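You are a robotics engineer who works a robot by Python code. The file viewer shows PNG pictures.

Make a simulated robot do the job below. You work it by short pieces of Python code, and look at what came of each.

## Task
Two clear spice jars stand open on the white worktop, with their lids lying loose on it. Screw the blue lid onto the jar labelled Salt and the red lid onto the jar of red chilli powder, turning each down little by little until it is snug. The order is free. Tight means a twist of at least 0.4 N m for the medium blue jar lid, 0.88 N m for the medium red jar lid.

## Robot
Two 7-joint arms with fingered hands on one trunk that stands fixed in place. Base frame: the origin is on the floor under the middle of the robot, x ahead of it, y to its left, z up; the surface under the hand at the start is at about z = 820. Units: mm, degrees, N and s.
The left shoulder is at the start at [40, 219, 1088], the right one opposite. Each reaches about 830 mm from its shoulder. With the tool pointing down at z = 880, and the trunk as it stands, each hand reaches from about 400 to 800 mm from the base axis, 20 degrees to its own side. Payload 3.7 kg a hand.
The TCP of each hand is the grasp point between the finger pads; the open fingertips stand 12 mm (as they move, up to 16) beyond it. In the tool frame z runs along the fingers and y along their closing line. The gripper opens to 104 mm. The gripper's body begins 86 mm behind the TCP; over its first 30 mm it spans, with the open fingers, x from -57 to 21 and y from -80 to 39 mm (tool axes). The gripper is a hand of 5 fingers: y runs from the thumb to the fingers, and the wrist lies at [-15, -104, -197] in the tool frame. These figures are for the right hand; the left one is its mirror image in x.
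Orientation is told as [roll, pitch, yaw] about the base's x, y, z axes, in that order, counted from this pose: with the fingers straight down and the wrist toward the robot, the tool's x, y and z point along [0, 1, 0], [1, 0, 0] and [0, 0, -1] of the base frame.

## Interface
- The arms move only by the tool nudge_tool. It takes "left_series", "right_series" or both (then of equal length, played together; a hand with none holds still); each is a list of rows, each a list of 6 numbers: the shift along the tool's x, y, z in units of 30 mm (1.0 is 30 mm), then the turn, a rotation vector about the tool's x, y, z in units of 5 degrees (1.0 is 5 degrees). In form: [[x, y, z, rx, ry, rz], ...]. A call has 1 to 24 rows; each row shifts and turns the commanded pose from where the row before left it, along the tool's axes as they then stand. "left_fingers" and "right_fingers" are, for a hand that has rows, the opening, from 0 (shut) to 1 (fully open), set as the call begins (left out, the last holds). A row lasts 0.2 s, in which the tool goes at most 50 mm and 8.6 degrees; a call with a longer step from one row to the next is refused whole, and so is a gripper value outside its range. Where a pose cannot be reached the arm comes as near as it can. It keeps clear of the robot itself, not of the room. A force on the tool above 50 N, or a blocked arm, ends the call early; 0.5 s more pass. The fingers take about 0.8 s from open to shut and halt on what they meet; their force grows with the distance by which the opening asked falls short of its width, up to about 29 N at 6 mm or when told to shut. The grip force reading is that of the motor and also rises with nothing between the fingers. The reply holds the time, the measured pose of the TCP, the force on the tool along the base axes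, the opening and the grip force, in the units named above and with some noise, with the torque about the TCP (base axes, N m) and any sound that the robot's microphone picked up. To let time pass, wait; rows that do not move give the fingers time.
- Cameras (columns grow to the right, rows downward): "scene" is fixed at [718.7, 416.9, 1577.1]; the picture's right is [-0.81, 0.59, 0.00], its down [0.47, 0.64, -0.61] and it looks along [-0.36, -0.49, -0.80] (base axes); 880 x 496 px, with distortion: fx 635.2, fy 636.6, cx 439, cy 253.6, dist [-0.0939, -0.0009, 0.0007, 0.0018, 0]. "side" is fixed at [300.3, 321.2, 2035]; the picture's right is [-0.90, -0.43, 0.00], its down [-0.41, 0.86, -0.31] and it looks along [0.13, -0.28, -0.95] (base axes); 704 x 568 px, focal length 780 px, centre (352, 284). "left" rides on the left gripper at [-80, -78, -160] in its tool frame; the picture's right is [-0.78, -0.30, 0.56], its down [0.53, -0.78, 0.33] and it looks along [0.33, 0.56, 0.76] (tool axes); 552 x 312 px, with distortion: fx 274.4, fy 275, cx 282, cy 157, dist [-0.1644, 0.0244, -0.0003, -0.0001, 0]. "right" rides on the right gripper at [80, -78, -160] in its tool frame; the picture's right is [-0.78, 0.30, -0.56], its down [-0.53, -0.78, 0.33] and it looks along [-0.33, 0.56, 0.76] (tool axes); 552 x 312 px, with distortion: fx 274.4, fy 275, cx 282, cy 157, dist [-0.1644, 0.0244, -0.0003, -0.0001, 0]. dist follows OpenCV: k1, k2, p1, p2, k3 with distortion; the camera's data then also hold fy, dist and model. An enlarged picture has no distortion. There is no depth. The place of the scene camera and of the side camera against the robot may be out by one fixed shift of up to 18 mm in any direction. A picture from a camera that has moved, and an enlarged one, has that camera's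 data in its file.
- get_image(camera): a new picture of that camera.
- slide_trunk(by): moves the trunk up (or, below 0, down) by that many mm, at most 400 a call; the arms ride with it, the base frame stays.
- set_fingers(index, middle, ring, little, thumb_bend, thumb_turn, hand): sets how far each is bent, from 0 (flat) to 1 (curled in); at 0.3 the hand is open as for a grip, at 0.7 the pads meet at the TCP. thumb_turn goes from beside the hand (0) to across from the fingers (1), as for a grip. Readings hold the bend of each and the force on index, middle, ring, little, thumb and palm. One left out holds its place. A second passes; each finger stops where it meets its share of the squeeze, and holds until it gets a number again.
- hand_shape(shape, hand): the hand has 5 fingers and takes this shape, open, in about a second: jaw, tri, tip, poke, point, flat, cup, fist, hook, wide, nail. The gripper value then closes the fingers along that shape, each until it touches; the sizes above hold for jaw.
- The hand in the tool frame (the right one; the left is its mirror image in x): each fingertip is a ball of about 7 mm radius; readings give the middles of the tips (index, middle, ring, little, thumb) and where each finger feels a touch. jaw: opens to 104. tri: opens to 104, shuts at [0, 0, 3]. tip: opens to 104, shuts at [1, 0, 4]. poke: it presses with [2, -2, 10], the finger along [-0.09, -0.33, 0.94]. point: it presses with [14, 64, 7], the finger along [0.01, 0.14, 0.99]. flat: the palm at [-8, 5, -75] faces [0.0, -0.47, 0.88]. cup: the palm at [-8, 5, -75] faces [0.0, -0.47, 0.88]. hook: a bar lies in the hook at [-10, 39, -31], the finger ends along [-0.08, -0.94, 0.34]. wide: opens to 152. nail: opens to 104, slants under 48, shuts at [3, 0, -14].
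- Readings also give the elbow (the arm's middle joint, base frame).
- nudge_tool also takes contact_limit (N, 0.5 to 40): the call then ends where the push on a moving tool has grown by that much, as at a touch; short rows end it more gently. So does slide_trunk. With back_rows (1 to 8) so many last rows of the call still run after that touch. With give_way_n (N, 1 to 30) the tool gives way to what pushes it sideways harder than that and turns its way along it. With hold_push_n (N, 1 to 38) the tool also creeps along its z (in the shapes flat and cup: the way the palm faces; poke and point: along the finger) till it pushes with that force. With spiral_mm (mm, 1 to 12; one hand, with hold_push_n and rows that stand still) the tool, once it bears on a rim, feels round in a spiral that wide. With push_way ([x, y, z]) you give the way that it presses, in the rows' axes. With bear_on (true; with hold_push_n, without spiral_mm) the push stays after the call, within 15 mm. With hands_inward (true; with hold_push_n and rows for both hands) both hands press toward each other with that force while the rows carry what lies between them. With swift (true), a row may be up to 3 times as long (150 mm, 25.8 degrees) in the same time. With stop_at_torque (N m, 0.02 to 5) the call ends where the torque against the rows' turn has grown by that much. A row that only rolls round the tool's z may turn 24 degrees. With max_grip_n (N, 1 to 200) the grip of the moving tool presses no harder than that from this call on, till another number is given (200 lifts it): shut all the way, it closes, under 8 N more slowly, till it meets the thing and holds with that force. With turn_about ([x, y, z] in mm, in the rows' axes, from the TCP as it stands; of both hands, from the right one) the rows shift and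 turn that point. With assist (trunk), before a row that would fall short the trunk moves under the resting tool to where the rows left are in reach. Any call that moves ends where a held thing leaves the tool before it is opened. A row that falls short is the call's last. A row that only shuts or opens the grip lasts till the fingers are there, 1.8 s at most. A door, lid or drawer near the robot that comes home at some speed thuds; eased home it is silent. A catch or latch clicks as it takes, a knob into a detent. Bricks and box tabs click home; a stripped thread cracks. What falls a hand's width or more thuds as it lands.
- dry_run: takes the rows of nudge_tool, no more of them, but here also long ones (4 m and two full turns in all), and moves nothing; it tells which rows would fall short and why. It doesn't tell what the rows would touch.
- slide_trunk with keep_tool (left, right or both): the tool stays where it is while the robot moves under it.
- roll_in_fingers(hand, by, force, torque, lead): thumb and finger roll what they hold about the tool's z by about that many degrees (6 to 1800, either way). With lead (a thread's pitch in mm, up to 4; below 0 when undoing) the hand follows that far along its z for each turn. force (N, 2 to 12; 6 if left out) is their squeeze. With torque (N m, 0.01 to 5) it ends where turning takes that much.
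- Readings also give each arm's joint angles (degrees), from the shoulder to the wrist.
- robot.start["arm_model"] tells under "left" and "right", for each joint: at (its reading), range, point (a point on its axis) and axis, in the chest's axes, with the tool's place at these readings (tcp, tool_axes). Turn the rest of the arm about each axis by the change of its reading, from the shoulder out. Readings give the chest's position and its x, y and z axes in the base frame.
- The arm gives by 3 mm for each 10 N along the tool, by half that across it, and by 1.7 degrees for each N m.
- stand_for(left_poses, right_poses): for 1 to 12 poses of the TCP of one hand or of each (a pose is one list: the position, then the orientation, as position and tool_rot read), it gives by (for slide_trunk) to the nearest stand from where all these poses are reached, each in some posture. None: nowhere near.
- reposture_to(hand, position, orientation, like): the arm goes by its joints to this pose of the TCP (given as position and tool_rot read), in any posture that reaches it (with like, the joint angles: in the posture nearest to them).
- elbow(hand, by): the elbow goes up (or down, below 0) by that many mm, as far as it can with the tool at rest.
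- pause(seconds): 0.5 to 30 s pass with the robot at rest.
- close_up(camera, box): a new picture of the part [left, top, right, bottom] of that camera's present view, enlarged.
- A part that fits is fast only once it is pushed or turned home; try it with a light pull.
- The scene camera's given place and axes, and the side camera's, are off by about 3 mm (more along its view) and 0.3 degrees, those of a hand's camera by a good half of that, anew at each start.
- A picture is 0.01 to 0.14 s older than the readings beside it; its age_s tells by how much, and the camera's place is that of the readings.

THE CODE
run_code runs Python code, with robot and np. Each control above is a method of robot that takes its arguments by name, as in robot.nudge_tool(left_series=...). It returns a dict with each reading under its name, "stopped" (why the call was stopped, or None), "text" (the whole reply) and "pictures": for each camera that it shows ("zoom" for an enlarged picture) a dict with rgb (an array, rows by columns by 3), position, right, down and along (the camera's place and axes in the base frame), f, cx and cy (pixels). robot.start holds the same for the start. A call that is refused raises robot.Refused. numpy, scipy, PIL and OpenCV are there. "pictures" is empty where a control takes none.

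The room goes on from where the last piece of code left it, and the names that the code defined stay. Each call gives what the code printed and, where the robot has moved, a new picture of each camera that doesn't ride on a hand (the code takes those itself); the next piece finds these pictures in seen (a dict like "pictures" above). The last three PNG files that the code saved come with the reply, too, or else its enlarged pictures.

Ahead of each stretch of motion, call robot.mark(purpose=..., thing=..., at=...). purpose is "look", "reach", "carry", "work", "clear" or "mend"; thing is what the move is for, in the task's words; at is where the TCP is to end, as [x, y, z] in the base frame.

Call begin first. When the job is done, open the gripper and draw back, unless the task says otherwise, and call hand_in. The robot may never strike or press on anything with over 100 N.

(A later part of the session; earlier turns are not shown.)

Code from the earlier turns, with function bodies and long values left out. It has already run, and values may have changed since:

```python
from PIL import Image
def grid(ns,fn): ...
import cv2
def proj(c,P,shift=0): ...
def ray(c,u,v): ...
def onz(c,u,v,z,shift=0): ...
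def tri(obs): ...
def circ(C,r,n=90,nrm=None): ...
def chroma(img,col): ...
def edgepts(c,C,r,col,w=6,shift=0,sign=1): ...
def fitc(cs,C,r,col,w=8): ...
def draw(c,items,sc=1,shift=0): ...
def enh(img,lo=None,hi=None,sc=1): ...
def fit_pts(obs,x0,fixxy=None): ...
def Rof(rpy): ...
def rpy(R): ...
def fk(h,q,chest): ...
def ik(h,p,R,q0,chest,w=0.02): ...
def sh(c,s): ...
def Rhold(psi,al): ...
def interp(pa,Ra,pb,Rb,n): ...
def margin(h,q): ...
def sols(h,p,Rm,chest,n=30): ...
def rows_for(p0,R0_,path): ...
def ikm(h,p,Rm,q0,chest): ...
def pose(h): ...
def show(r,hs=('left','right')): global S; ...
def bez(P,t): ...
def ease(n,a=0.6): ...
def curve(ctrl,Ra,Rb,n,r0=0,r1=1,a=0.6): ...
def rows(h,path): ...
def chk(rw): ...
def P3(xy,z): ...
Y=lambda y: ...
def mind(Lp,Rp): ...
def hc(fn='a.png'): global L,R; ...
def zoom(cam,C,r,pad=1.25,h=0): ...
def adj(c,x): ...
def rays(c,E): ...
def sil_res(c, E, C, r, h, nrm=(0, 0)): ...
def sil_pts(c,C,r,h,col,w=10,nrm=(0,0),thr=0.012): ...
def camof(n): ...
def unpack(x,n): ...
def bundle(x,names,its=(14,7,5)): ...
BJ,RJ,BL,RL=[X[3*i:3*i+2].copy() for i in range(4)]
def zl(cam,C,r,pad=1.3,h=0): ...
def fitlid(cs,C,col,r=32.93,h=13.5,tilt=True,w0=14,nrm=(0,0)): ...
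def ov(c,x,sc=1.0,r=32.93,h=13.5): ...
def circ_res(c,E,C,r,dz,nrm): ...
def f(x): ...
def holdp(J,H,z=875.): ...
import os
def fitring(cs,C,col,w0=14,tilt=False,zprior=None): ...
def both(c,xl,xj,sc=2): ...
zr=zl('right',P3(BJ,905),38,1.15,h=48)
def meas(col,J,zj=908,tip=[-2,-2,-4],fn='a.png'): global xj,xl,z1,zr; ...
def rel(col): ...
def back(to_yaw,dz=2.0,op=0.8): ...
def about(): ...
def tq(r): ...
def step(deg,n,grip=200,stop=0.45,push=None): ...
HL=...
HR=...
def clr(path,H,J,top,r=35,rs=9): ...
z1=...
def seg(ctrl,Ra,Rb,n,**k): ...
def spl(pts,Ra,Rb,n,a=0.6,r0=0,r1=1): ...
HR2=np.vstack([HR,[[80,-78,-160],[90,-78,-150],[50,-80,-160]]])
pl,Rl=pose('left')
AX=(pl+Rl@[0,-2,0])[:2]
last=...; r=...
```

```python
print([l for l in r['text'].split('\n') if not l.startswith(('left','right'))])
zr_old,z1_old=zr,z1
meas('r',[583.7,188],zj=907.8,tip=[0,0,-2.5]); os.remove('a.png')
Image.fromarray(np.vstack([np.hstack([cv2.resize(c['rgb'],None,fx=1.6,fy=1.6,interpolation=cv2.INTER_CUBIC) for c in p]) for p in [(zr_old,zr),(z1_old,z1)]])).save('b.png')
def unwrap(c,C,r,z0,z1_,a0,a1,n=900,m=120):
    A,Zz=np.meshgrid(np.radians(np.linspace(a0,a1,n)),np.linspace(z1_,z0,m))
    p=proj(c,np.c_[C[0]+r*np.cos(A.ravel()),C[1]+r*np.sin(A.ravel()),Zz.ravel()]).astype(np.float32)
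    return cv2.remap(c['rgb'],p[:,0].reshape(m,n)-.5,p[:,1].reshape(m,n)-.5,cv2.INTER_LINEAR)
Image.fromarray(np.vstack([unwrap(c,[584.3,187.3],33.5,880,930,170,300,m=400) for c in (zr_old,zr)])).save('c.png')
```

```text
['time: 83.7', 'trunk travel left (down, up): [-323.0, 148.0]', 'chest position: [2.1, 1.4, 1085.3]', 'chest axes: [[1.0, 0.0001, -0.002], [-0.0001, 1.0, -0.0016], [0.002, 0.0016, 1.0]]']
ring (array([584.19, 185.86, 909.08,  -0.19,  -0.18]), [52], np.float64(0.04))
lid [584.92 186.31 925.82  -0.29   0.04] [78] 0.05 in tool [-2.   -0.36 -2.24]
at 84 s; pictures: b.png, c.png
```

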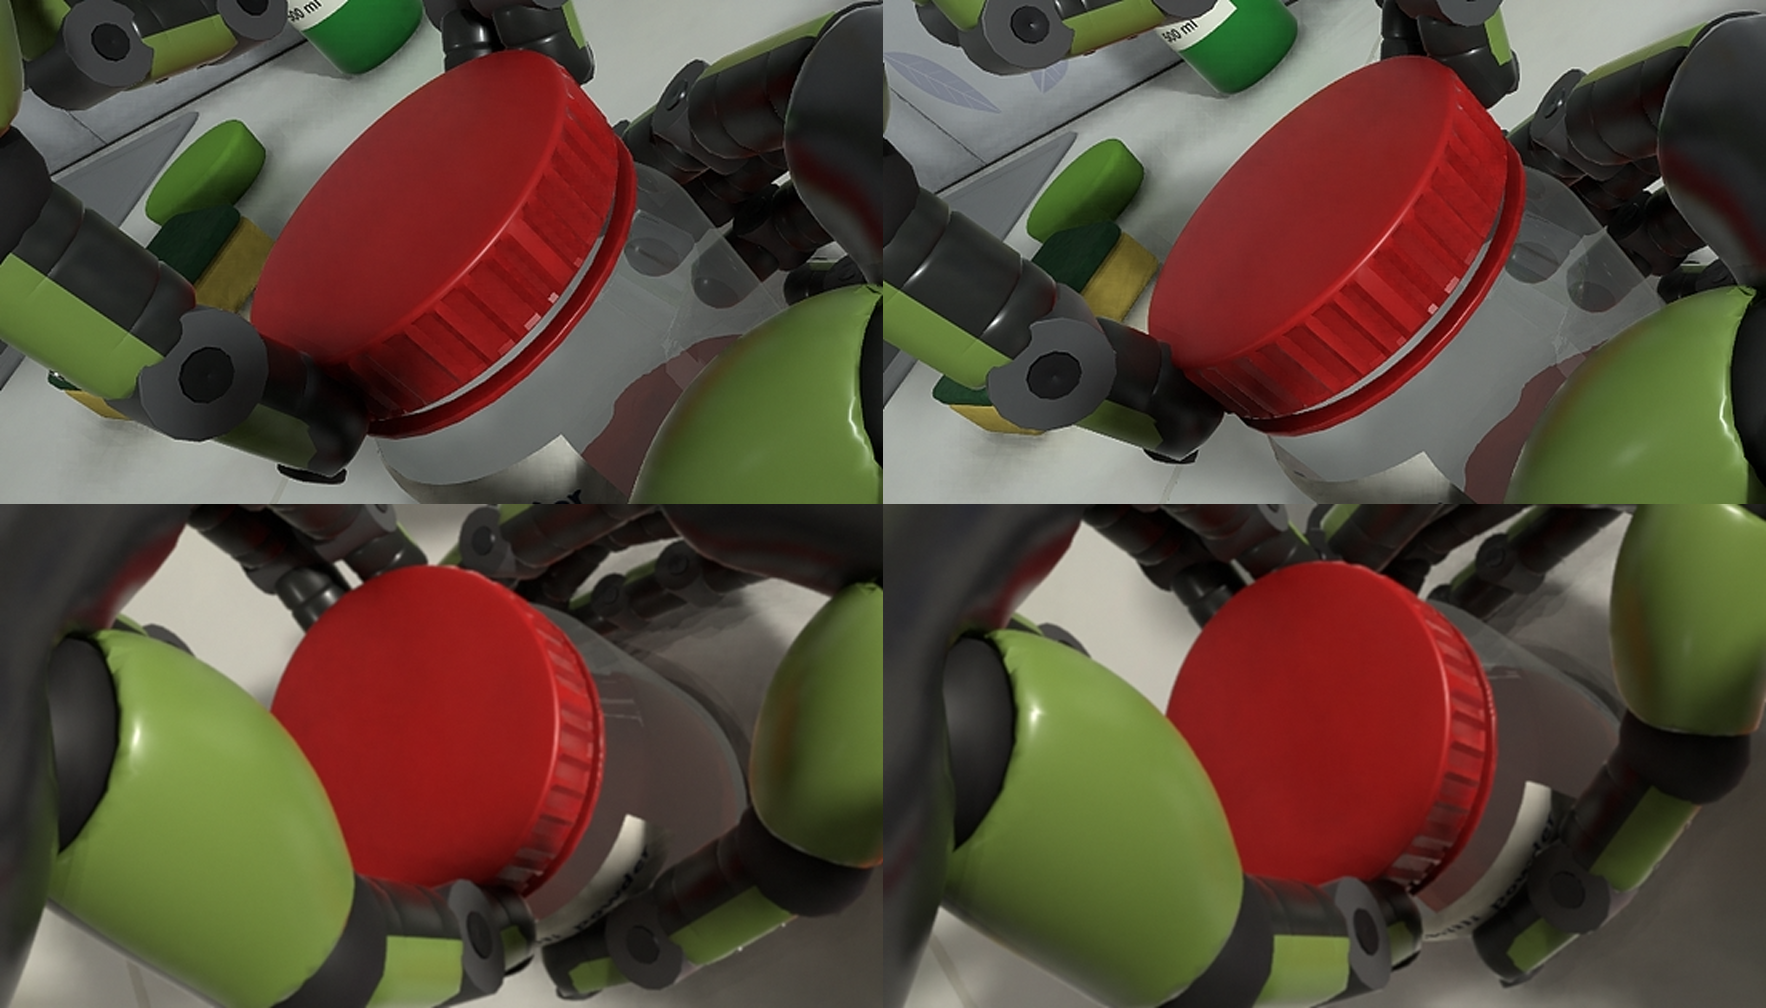

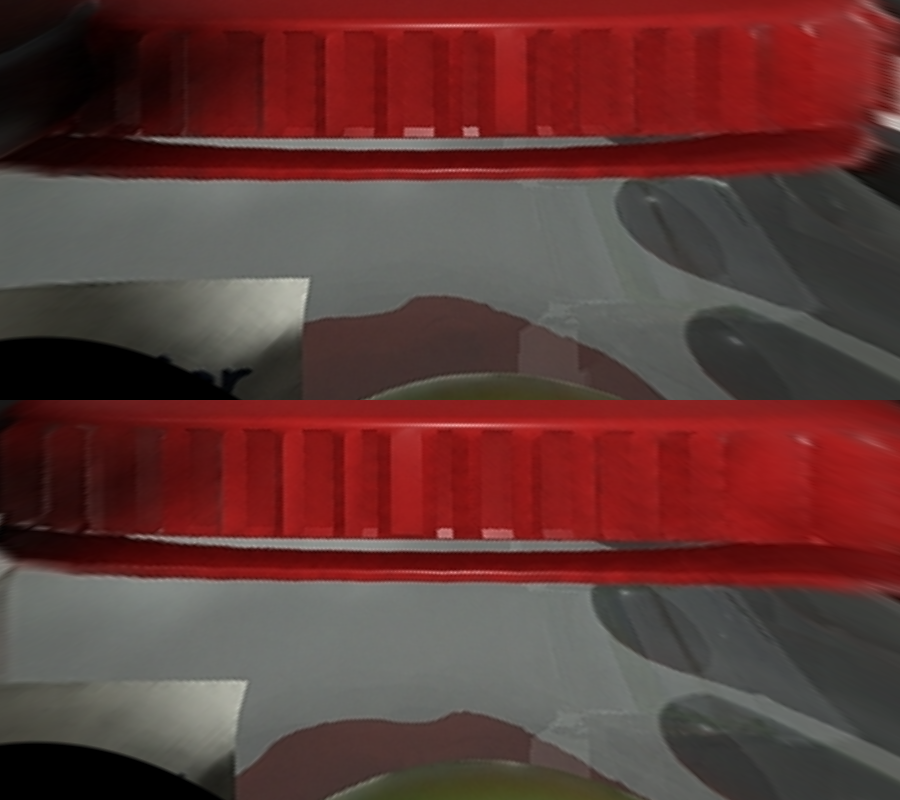

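```python
pl,Rl=pose('left'); pr,Rr=pose('right')
eL=np.array([490,290,1040.]); eR=np.array([525,-30,1030.])
def plan():
    pl,Rl=pose('left'); pr,Rr=pose('right')
    Lp=spl([pl,pl+[0,0,45],[565,212,1015],eL],Rl,Y(-28),9,a=0.6); Lp+=[Lp[-1]]*9
    Rp=[(pr,Rr)]*4+spl([pr,pr+[0,-2,35],[583,180,945],[578,145,992],[555,60,1020],eR],Rr,Rhold(85,20),14,a=0.7,r0=.35)
    return Lp,Rp
Lp,Rp=plan()
c1,c2,c3=clr(Rp,HR,BJ+[1,-1],927),clr(Rp,HR,np.array([584.3,187.5]),927),clr(Lp,HL,np.array([584.3,187.5]),927,33)
c4=[int(np.linalg.norm((a+HL@A.T)[:,None]-(b+HR2@B.T)[None],axis=2).min()-18) for (a,A),(b,B) in zip(Lp,Rp)]
print(c1,c2,c3,c4,mind(Lp,Rp),sep='\n')
lr,rr=rows('left',Lp),rows('right',Rp); print(chk(lr),chk(rr)); d=robot.dry_run(left_series=lr,right_series=rr); print(d['text'].split('\n')[0])
if min(c1+c2)>=10 and min(c4)>=18 and 'every row is in reach' in d['text']:
    robot.mark(purpose='clear',thing='red lid',at=[490,290,1040])
    r=robot.nudge_tool(left_series=[[0]*6],left_fingers=0.85); show(r)
    Lp,Rp=plan()
    r=robot.nudge_tool(left_series=rows('left',Lp),right_series=rows('right',Rp),left_fingers=1.0,right_fingers=1.0); show(r)
    hc('b.png')
```

```text
[35, 35, 35, 35, 35, 34, 32, 27, 24, 33, 40, 43, 49, 53, 59, 68, 74, 78]
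[15, 15, 15, 15, 15, 15, 15, 16, 28, 49, 69, 93, 117, 140, 160, 177, 191, 199]
[8, 23, 45, 68, 81, 90, 97, 105, 112, 112, 112, 112, 112, 112, 112, 112, 112, 112]
[27, 41, 62, 89, 102, 113, 104, 93, 90, 95, 115, 143, 172, 199, 223, 244, 259, 270]
[45, 66, 91, 119, 129, 137, 132, 120, 116, 122, 141, 169, 198, 225, 249, 269, 285, 295]
(np.float64(32.4), np.float64(0.1)) (np.float64(31.9), np.float64(0.7))
every row is in reach
t 85.7 stopped: None
left position=[586.6, 188.1, 923.3] tool_rot=[0.3, -0.5, -28.3] force=[1.2, 0.3, -0.3] wrist_torque=[0.0, -0.02, -0.04] opening=90.6 finger_force=0.2 finger forces=[0.0, 0.0, 0.1, 0.0, 0.0, 0.0] joint angles=[99.6, 46.3, -97.7, 90.2, 84.7, -53.4, 19.0]
right position=[584.1, 193.5, 874.1] tool_rot=[73.9, -2.4, -5.5] force=[1.3, 1.2, 2.5] wrist_torque=[0.06, 0.1, -0.06] opening=63.3 finger_force=28.9 finger forces=[6.9, 15.2, 5.3, 0.0, 26.8, 0.0] joint angles=[42.7, 0.4, -50.8, 75.6, -157.4, 24.8, -91.5]
  >> left joints allow a turn about the tool's z of: [90.0, -150.0]
t 89.7 stopped: None
left position=[491.3, 291.4, 1041.3] tool_rot=[0.3, 0.4, -29.7] force=[0.1, -0.2, 0.0] wrist_torque=[-0.01, 0.01, 0.03] opening=96.6 finger_force=0.0 finger forces=[0.1, 0.1, 0.0, 0.1, 0.1, 0.0] joint angles=[112.0, 66.5, -88.9, 100.7, 98.5, -72.6, 6.6]
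right position=[524.4, -30.3, 1030.4] tool_rot=[70.0, -0.4, -4.8] force=[0.8, -0.1, 0.3] wrist_torque=[-0.02, 0.01, -0.03] opening=98.4 finger_force=0.1 finger forces=[0.0, 0.0, 0.1, 0.0, 0.0, 0.0] joint angles=[48.7, 37.9, -36.0, 115.0, -123.0, 49.8, -93.6]
  >> left joints allow a turn about the tool's z of: [100.0, -170.0]
  >> right joints allow a turn about the tool's z of: [320.0, -30.0]
at 90 s; pictures: scene, side, b.png
```

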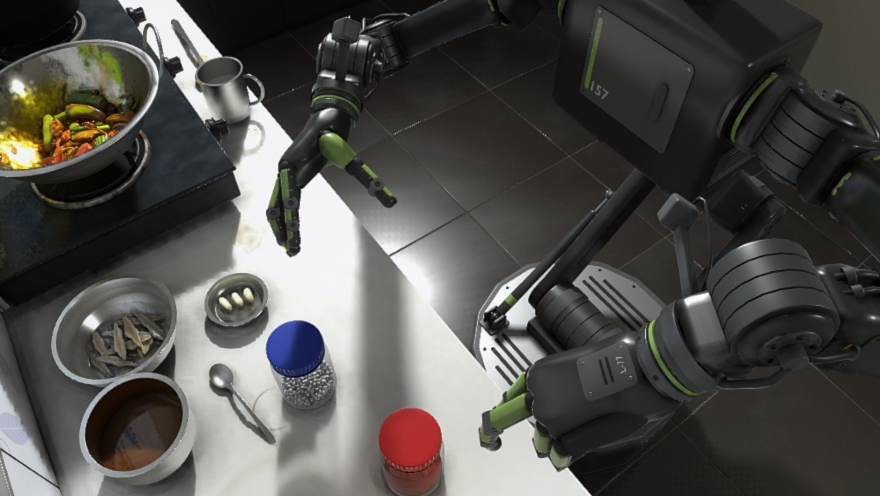

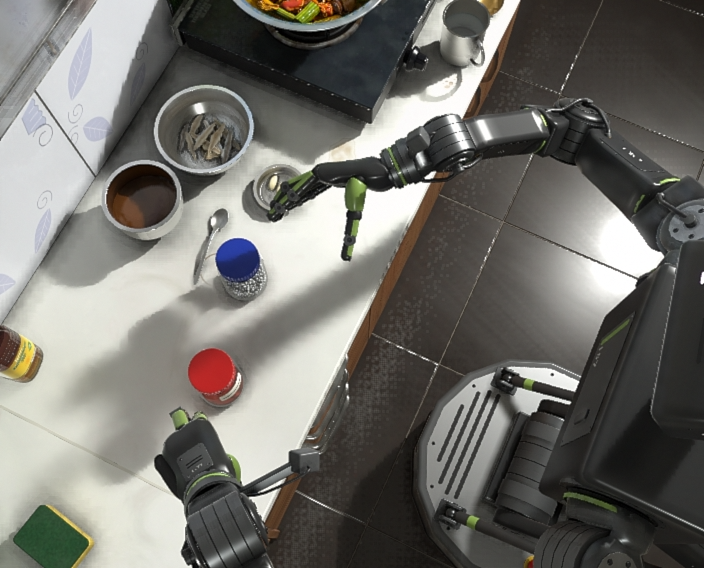

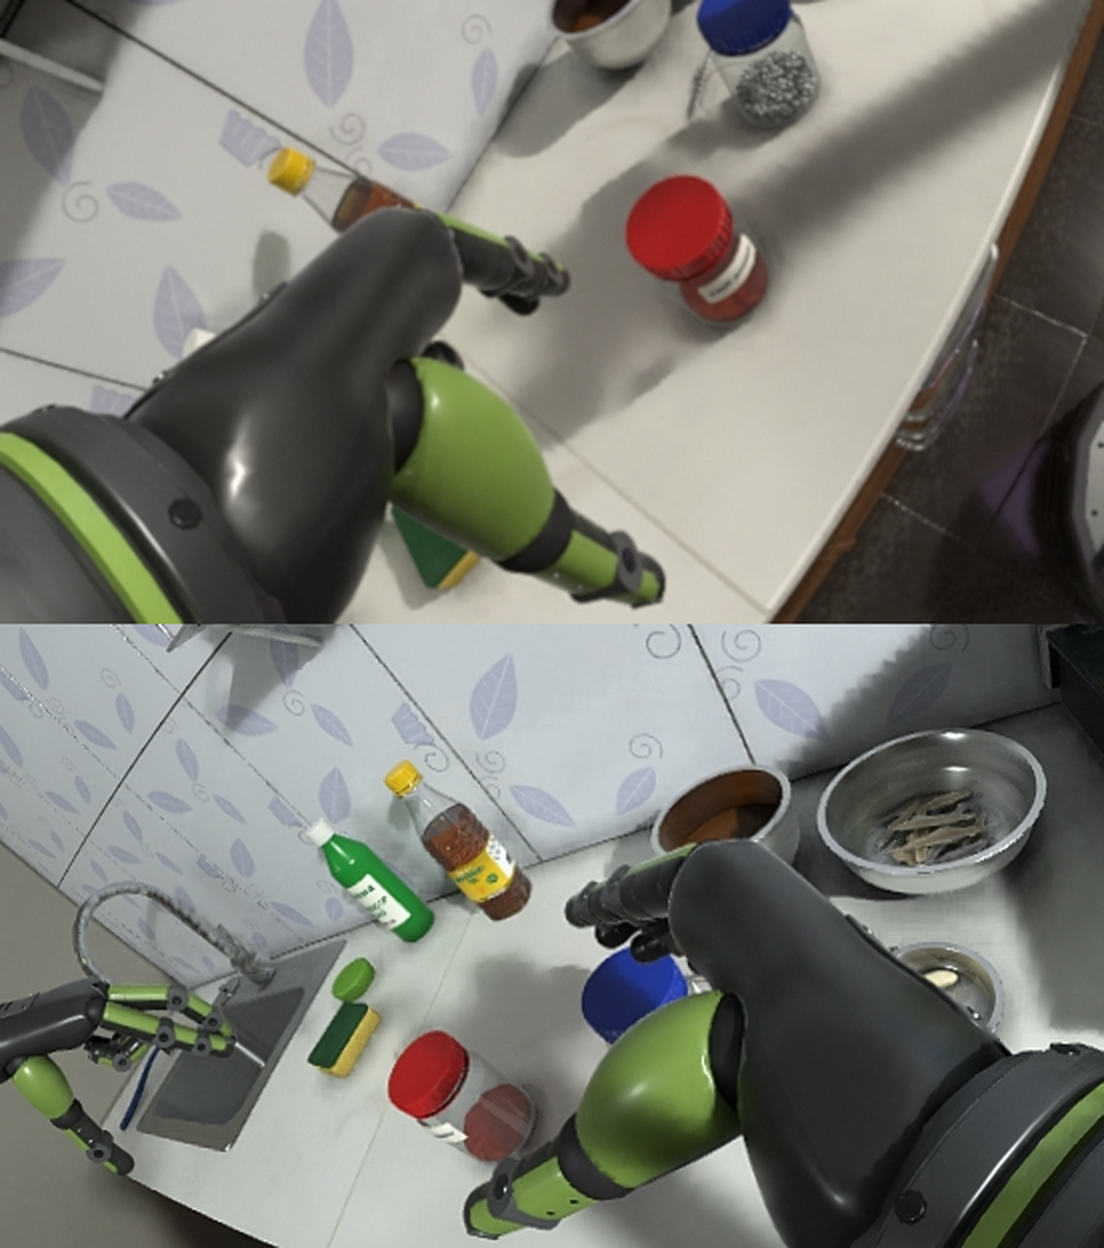

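```python
ims=[]
for col,J in (('b',BJ),('r',np.array([584.3,187.5]))):
    a=zl('scene',P3(J,860),45,1.15,h=70); b=zl('side',P3(J,860),45,1.15,h=70); c=zl('left',P3(J,880),40,1.2,h=50)
    x,n,m,E=fitlid([a,b],P3(J,925),col,h=18.5); print(col,x,n,m)
    ims.append(np.hstack([cv2.resize(k['rgb'],(int(k['rgb'].shape[1]*400/k['rgb'].shape[0]),400),interpolation=cv2.INTER_AREA) for k in (a,b,c)]))
Image.fromarray(np.vstack(ims)).save('a.png')
```

```text
b [629.98  17.45 924.37  -1.1   -0.73] [99, 100] 0.07
r [582.53 185.87 924.86   0.07   0.36] [65, 62] 0.06
at 94 s; pictures: a.png
```

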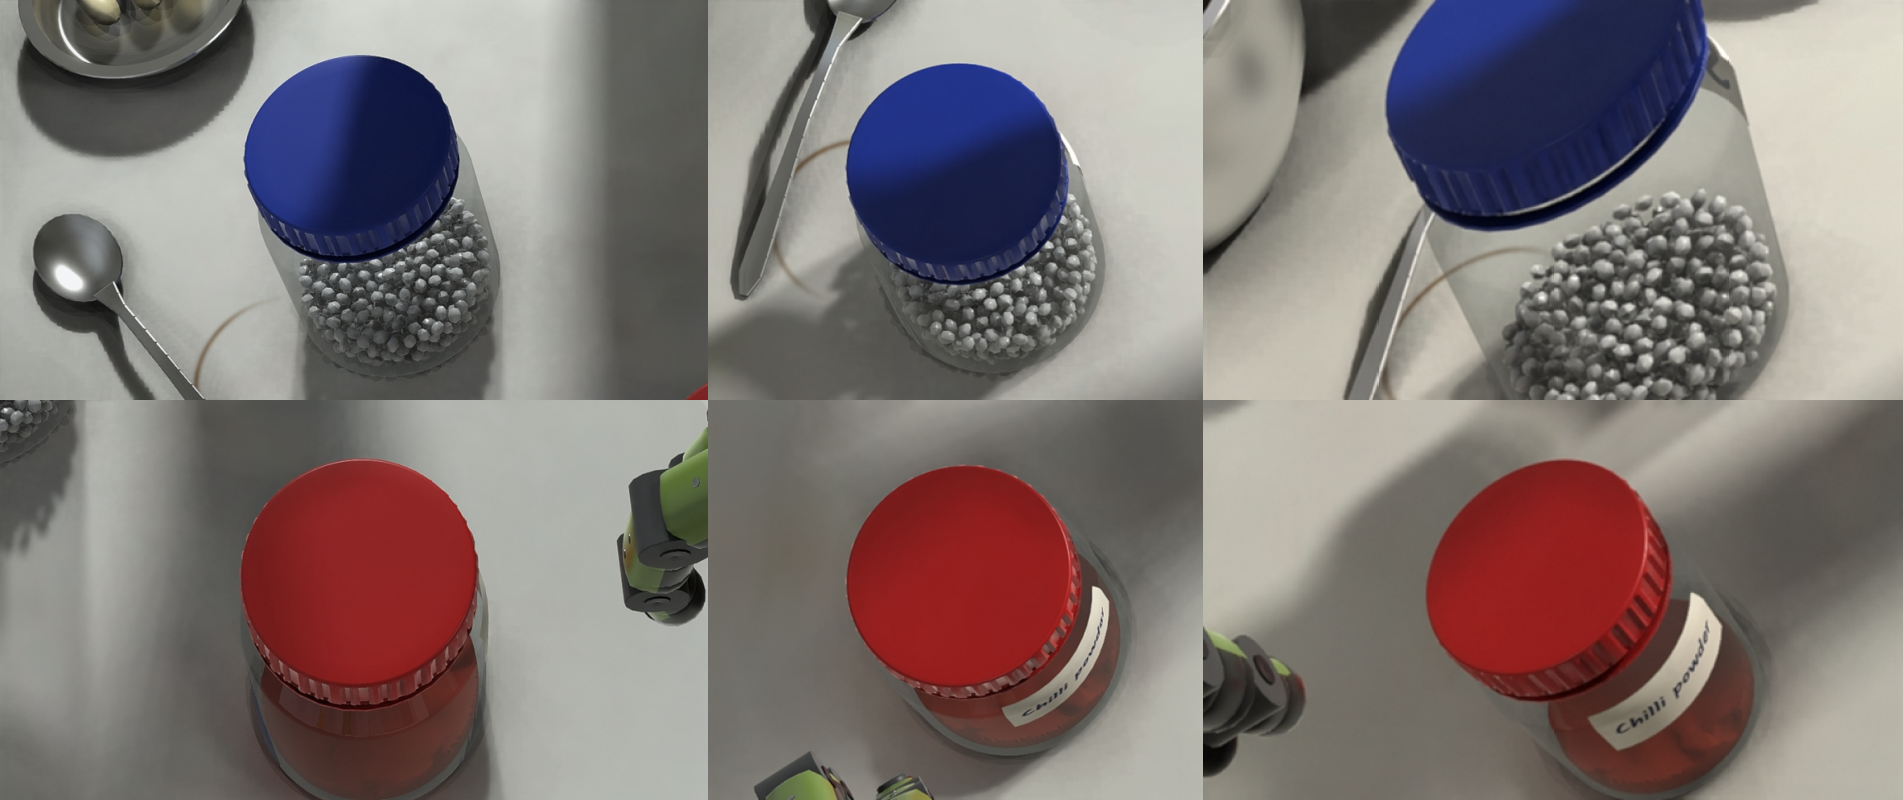

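Request:
hand_in()

```text
Handed in.
```

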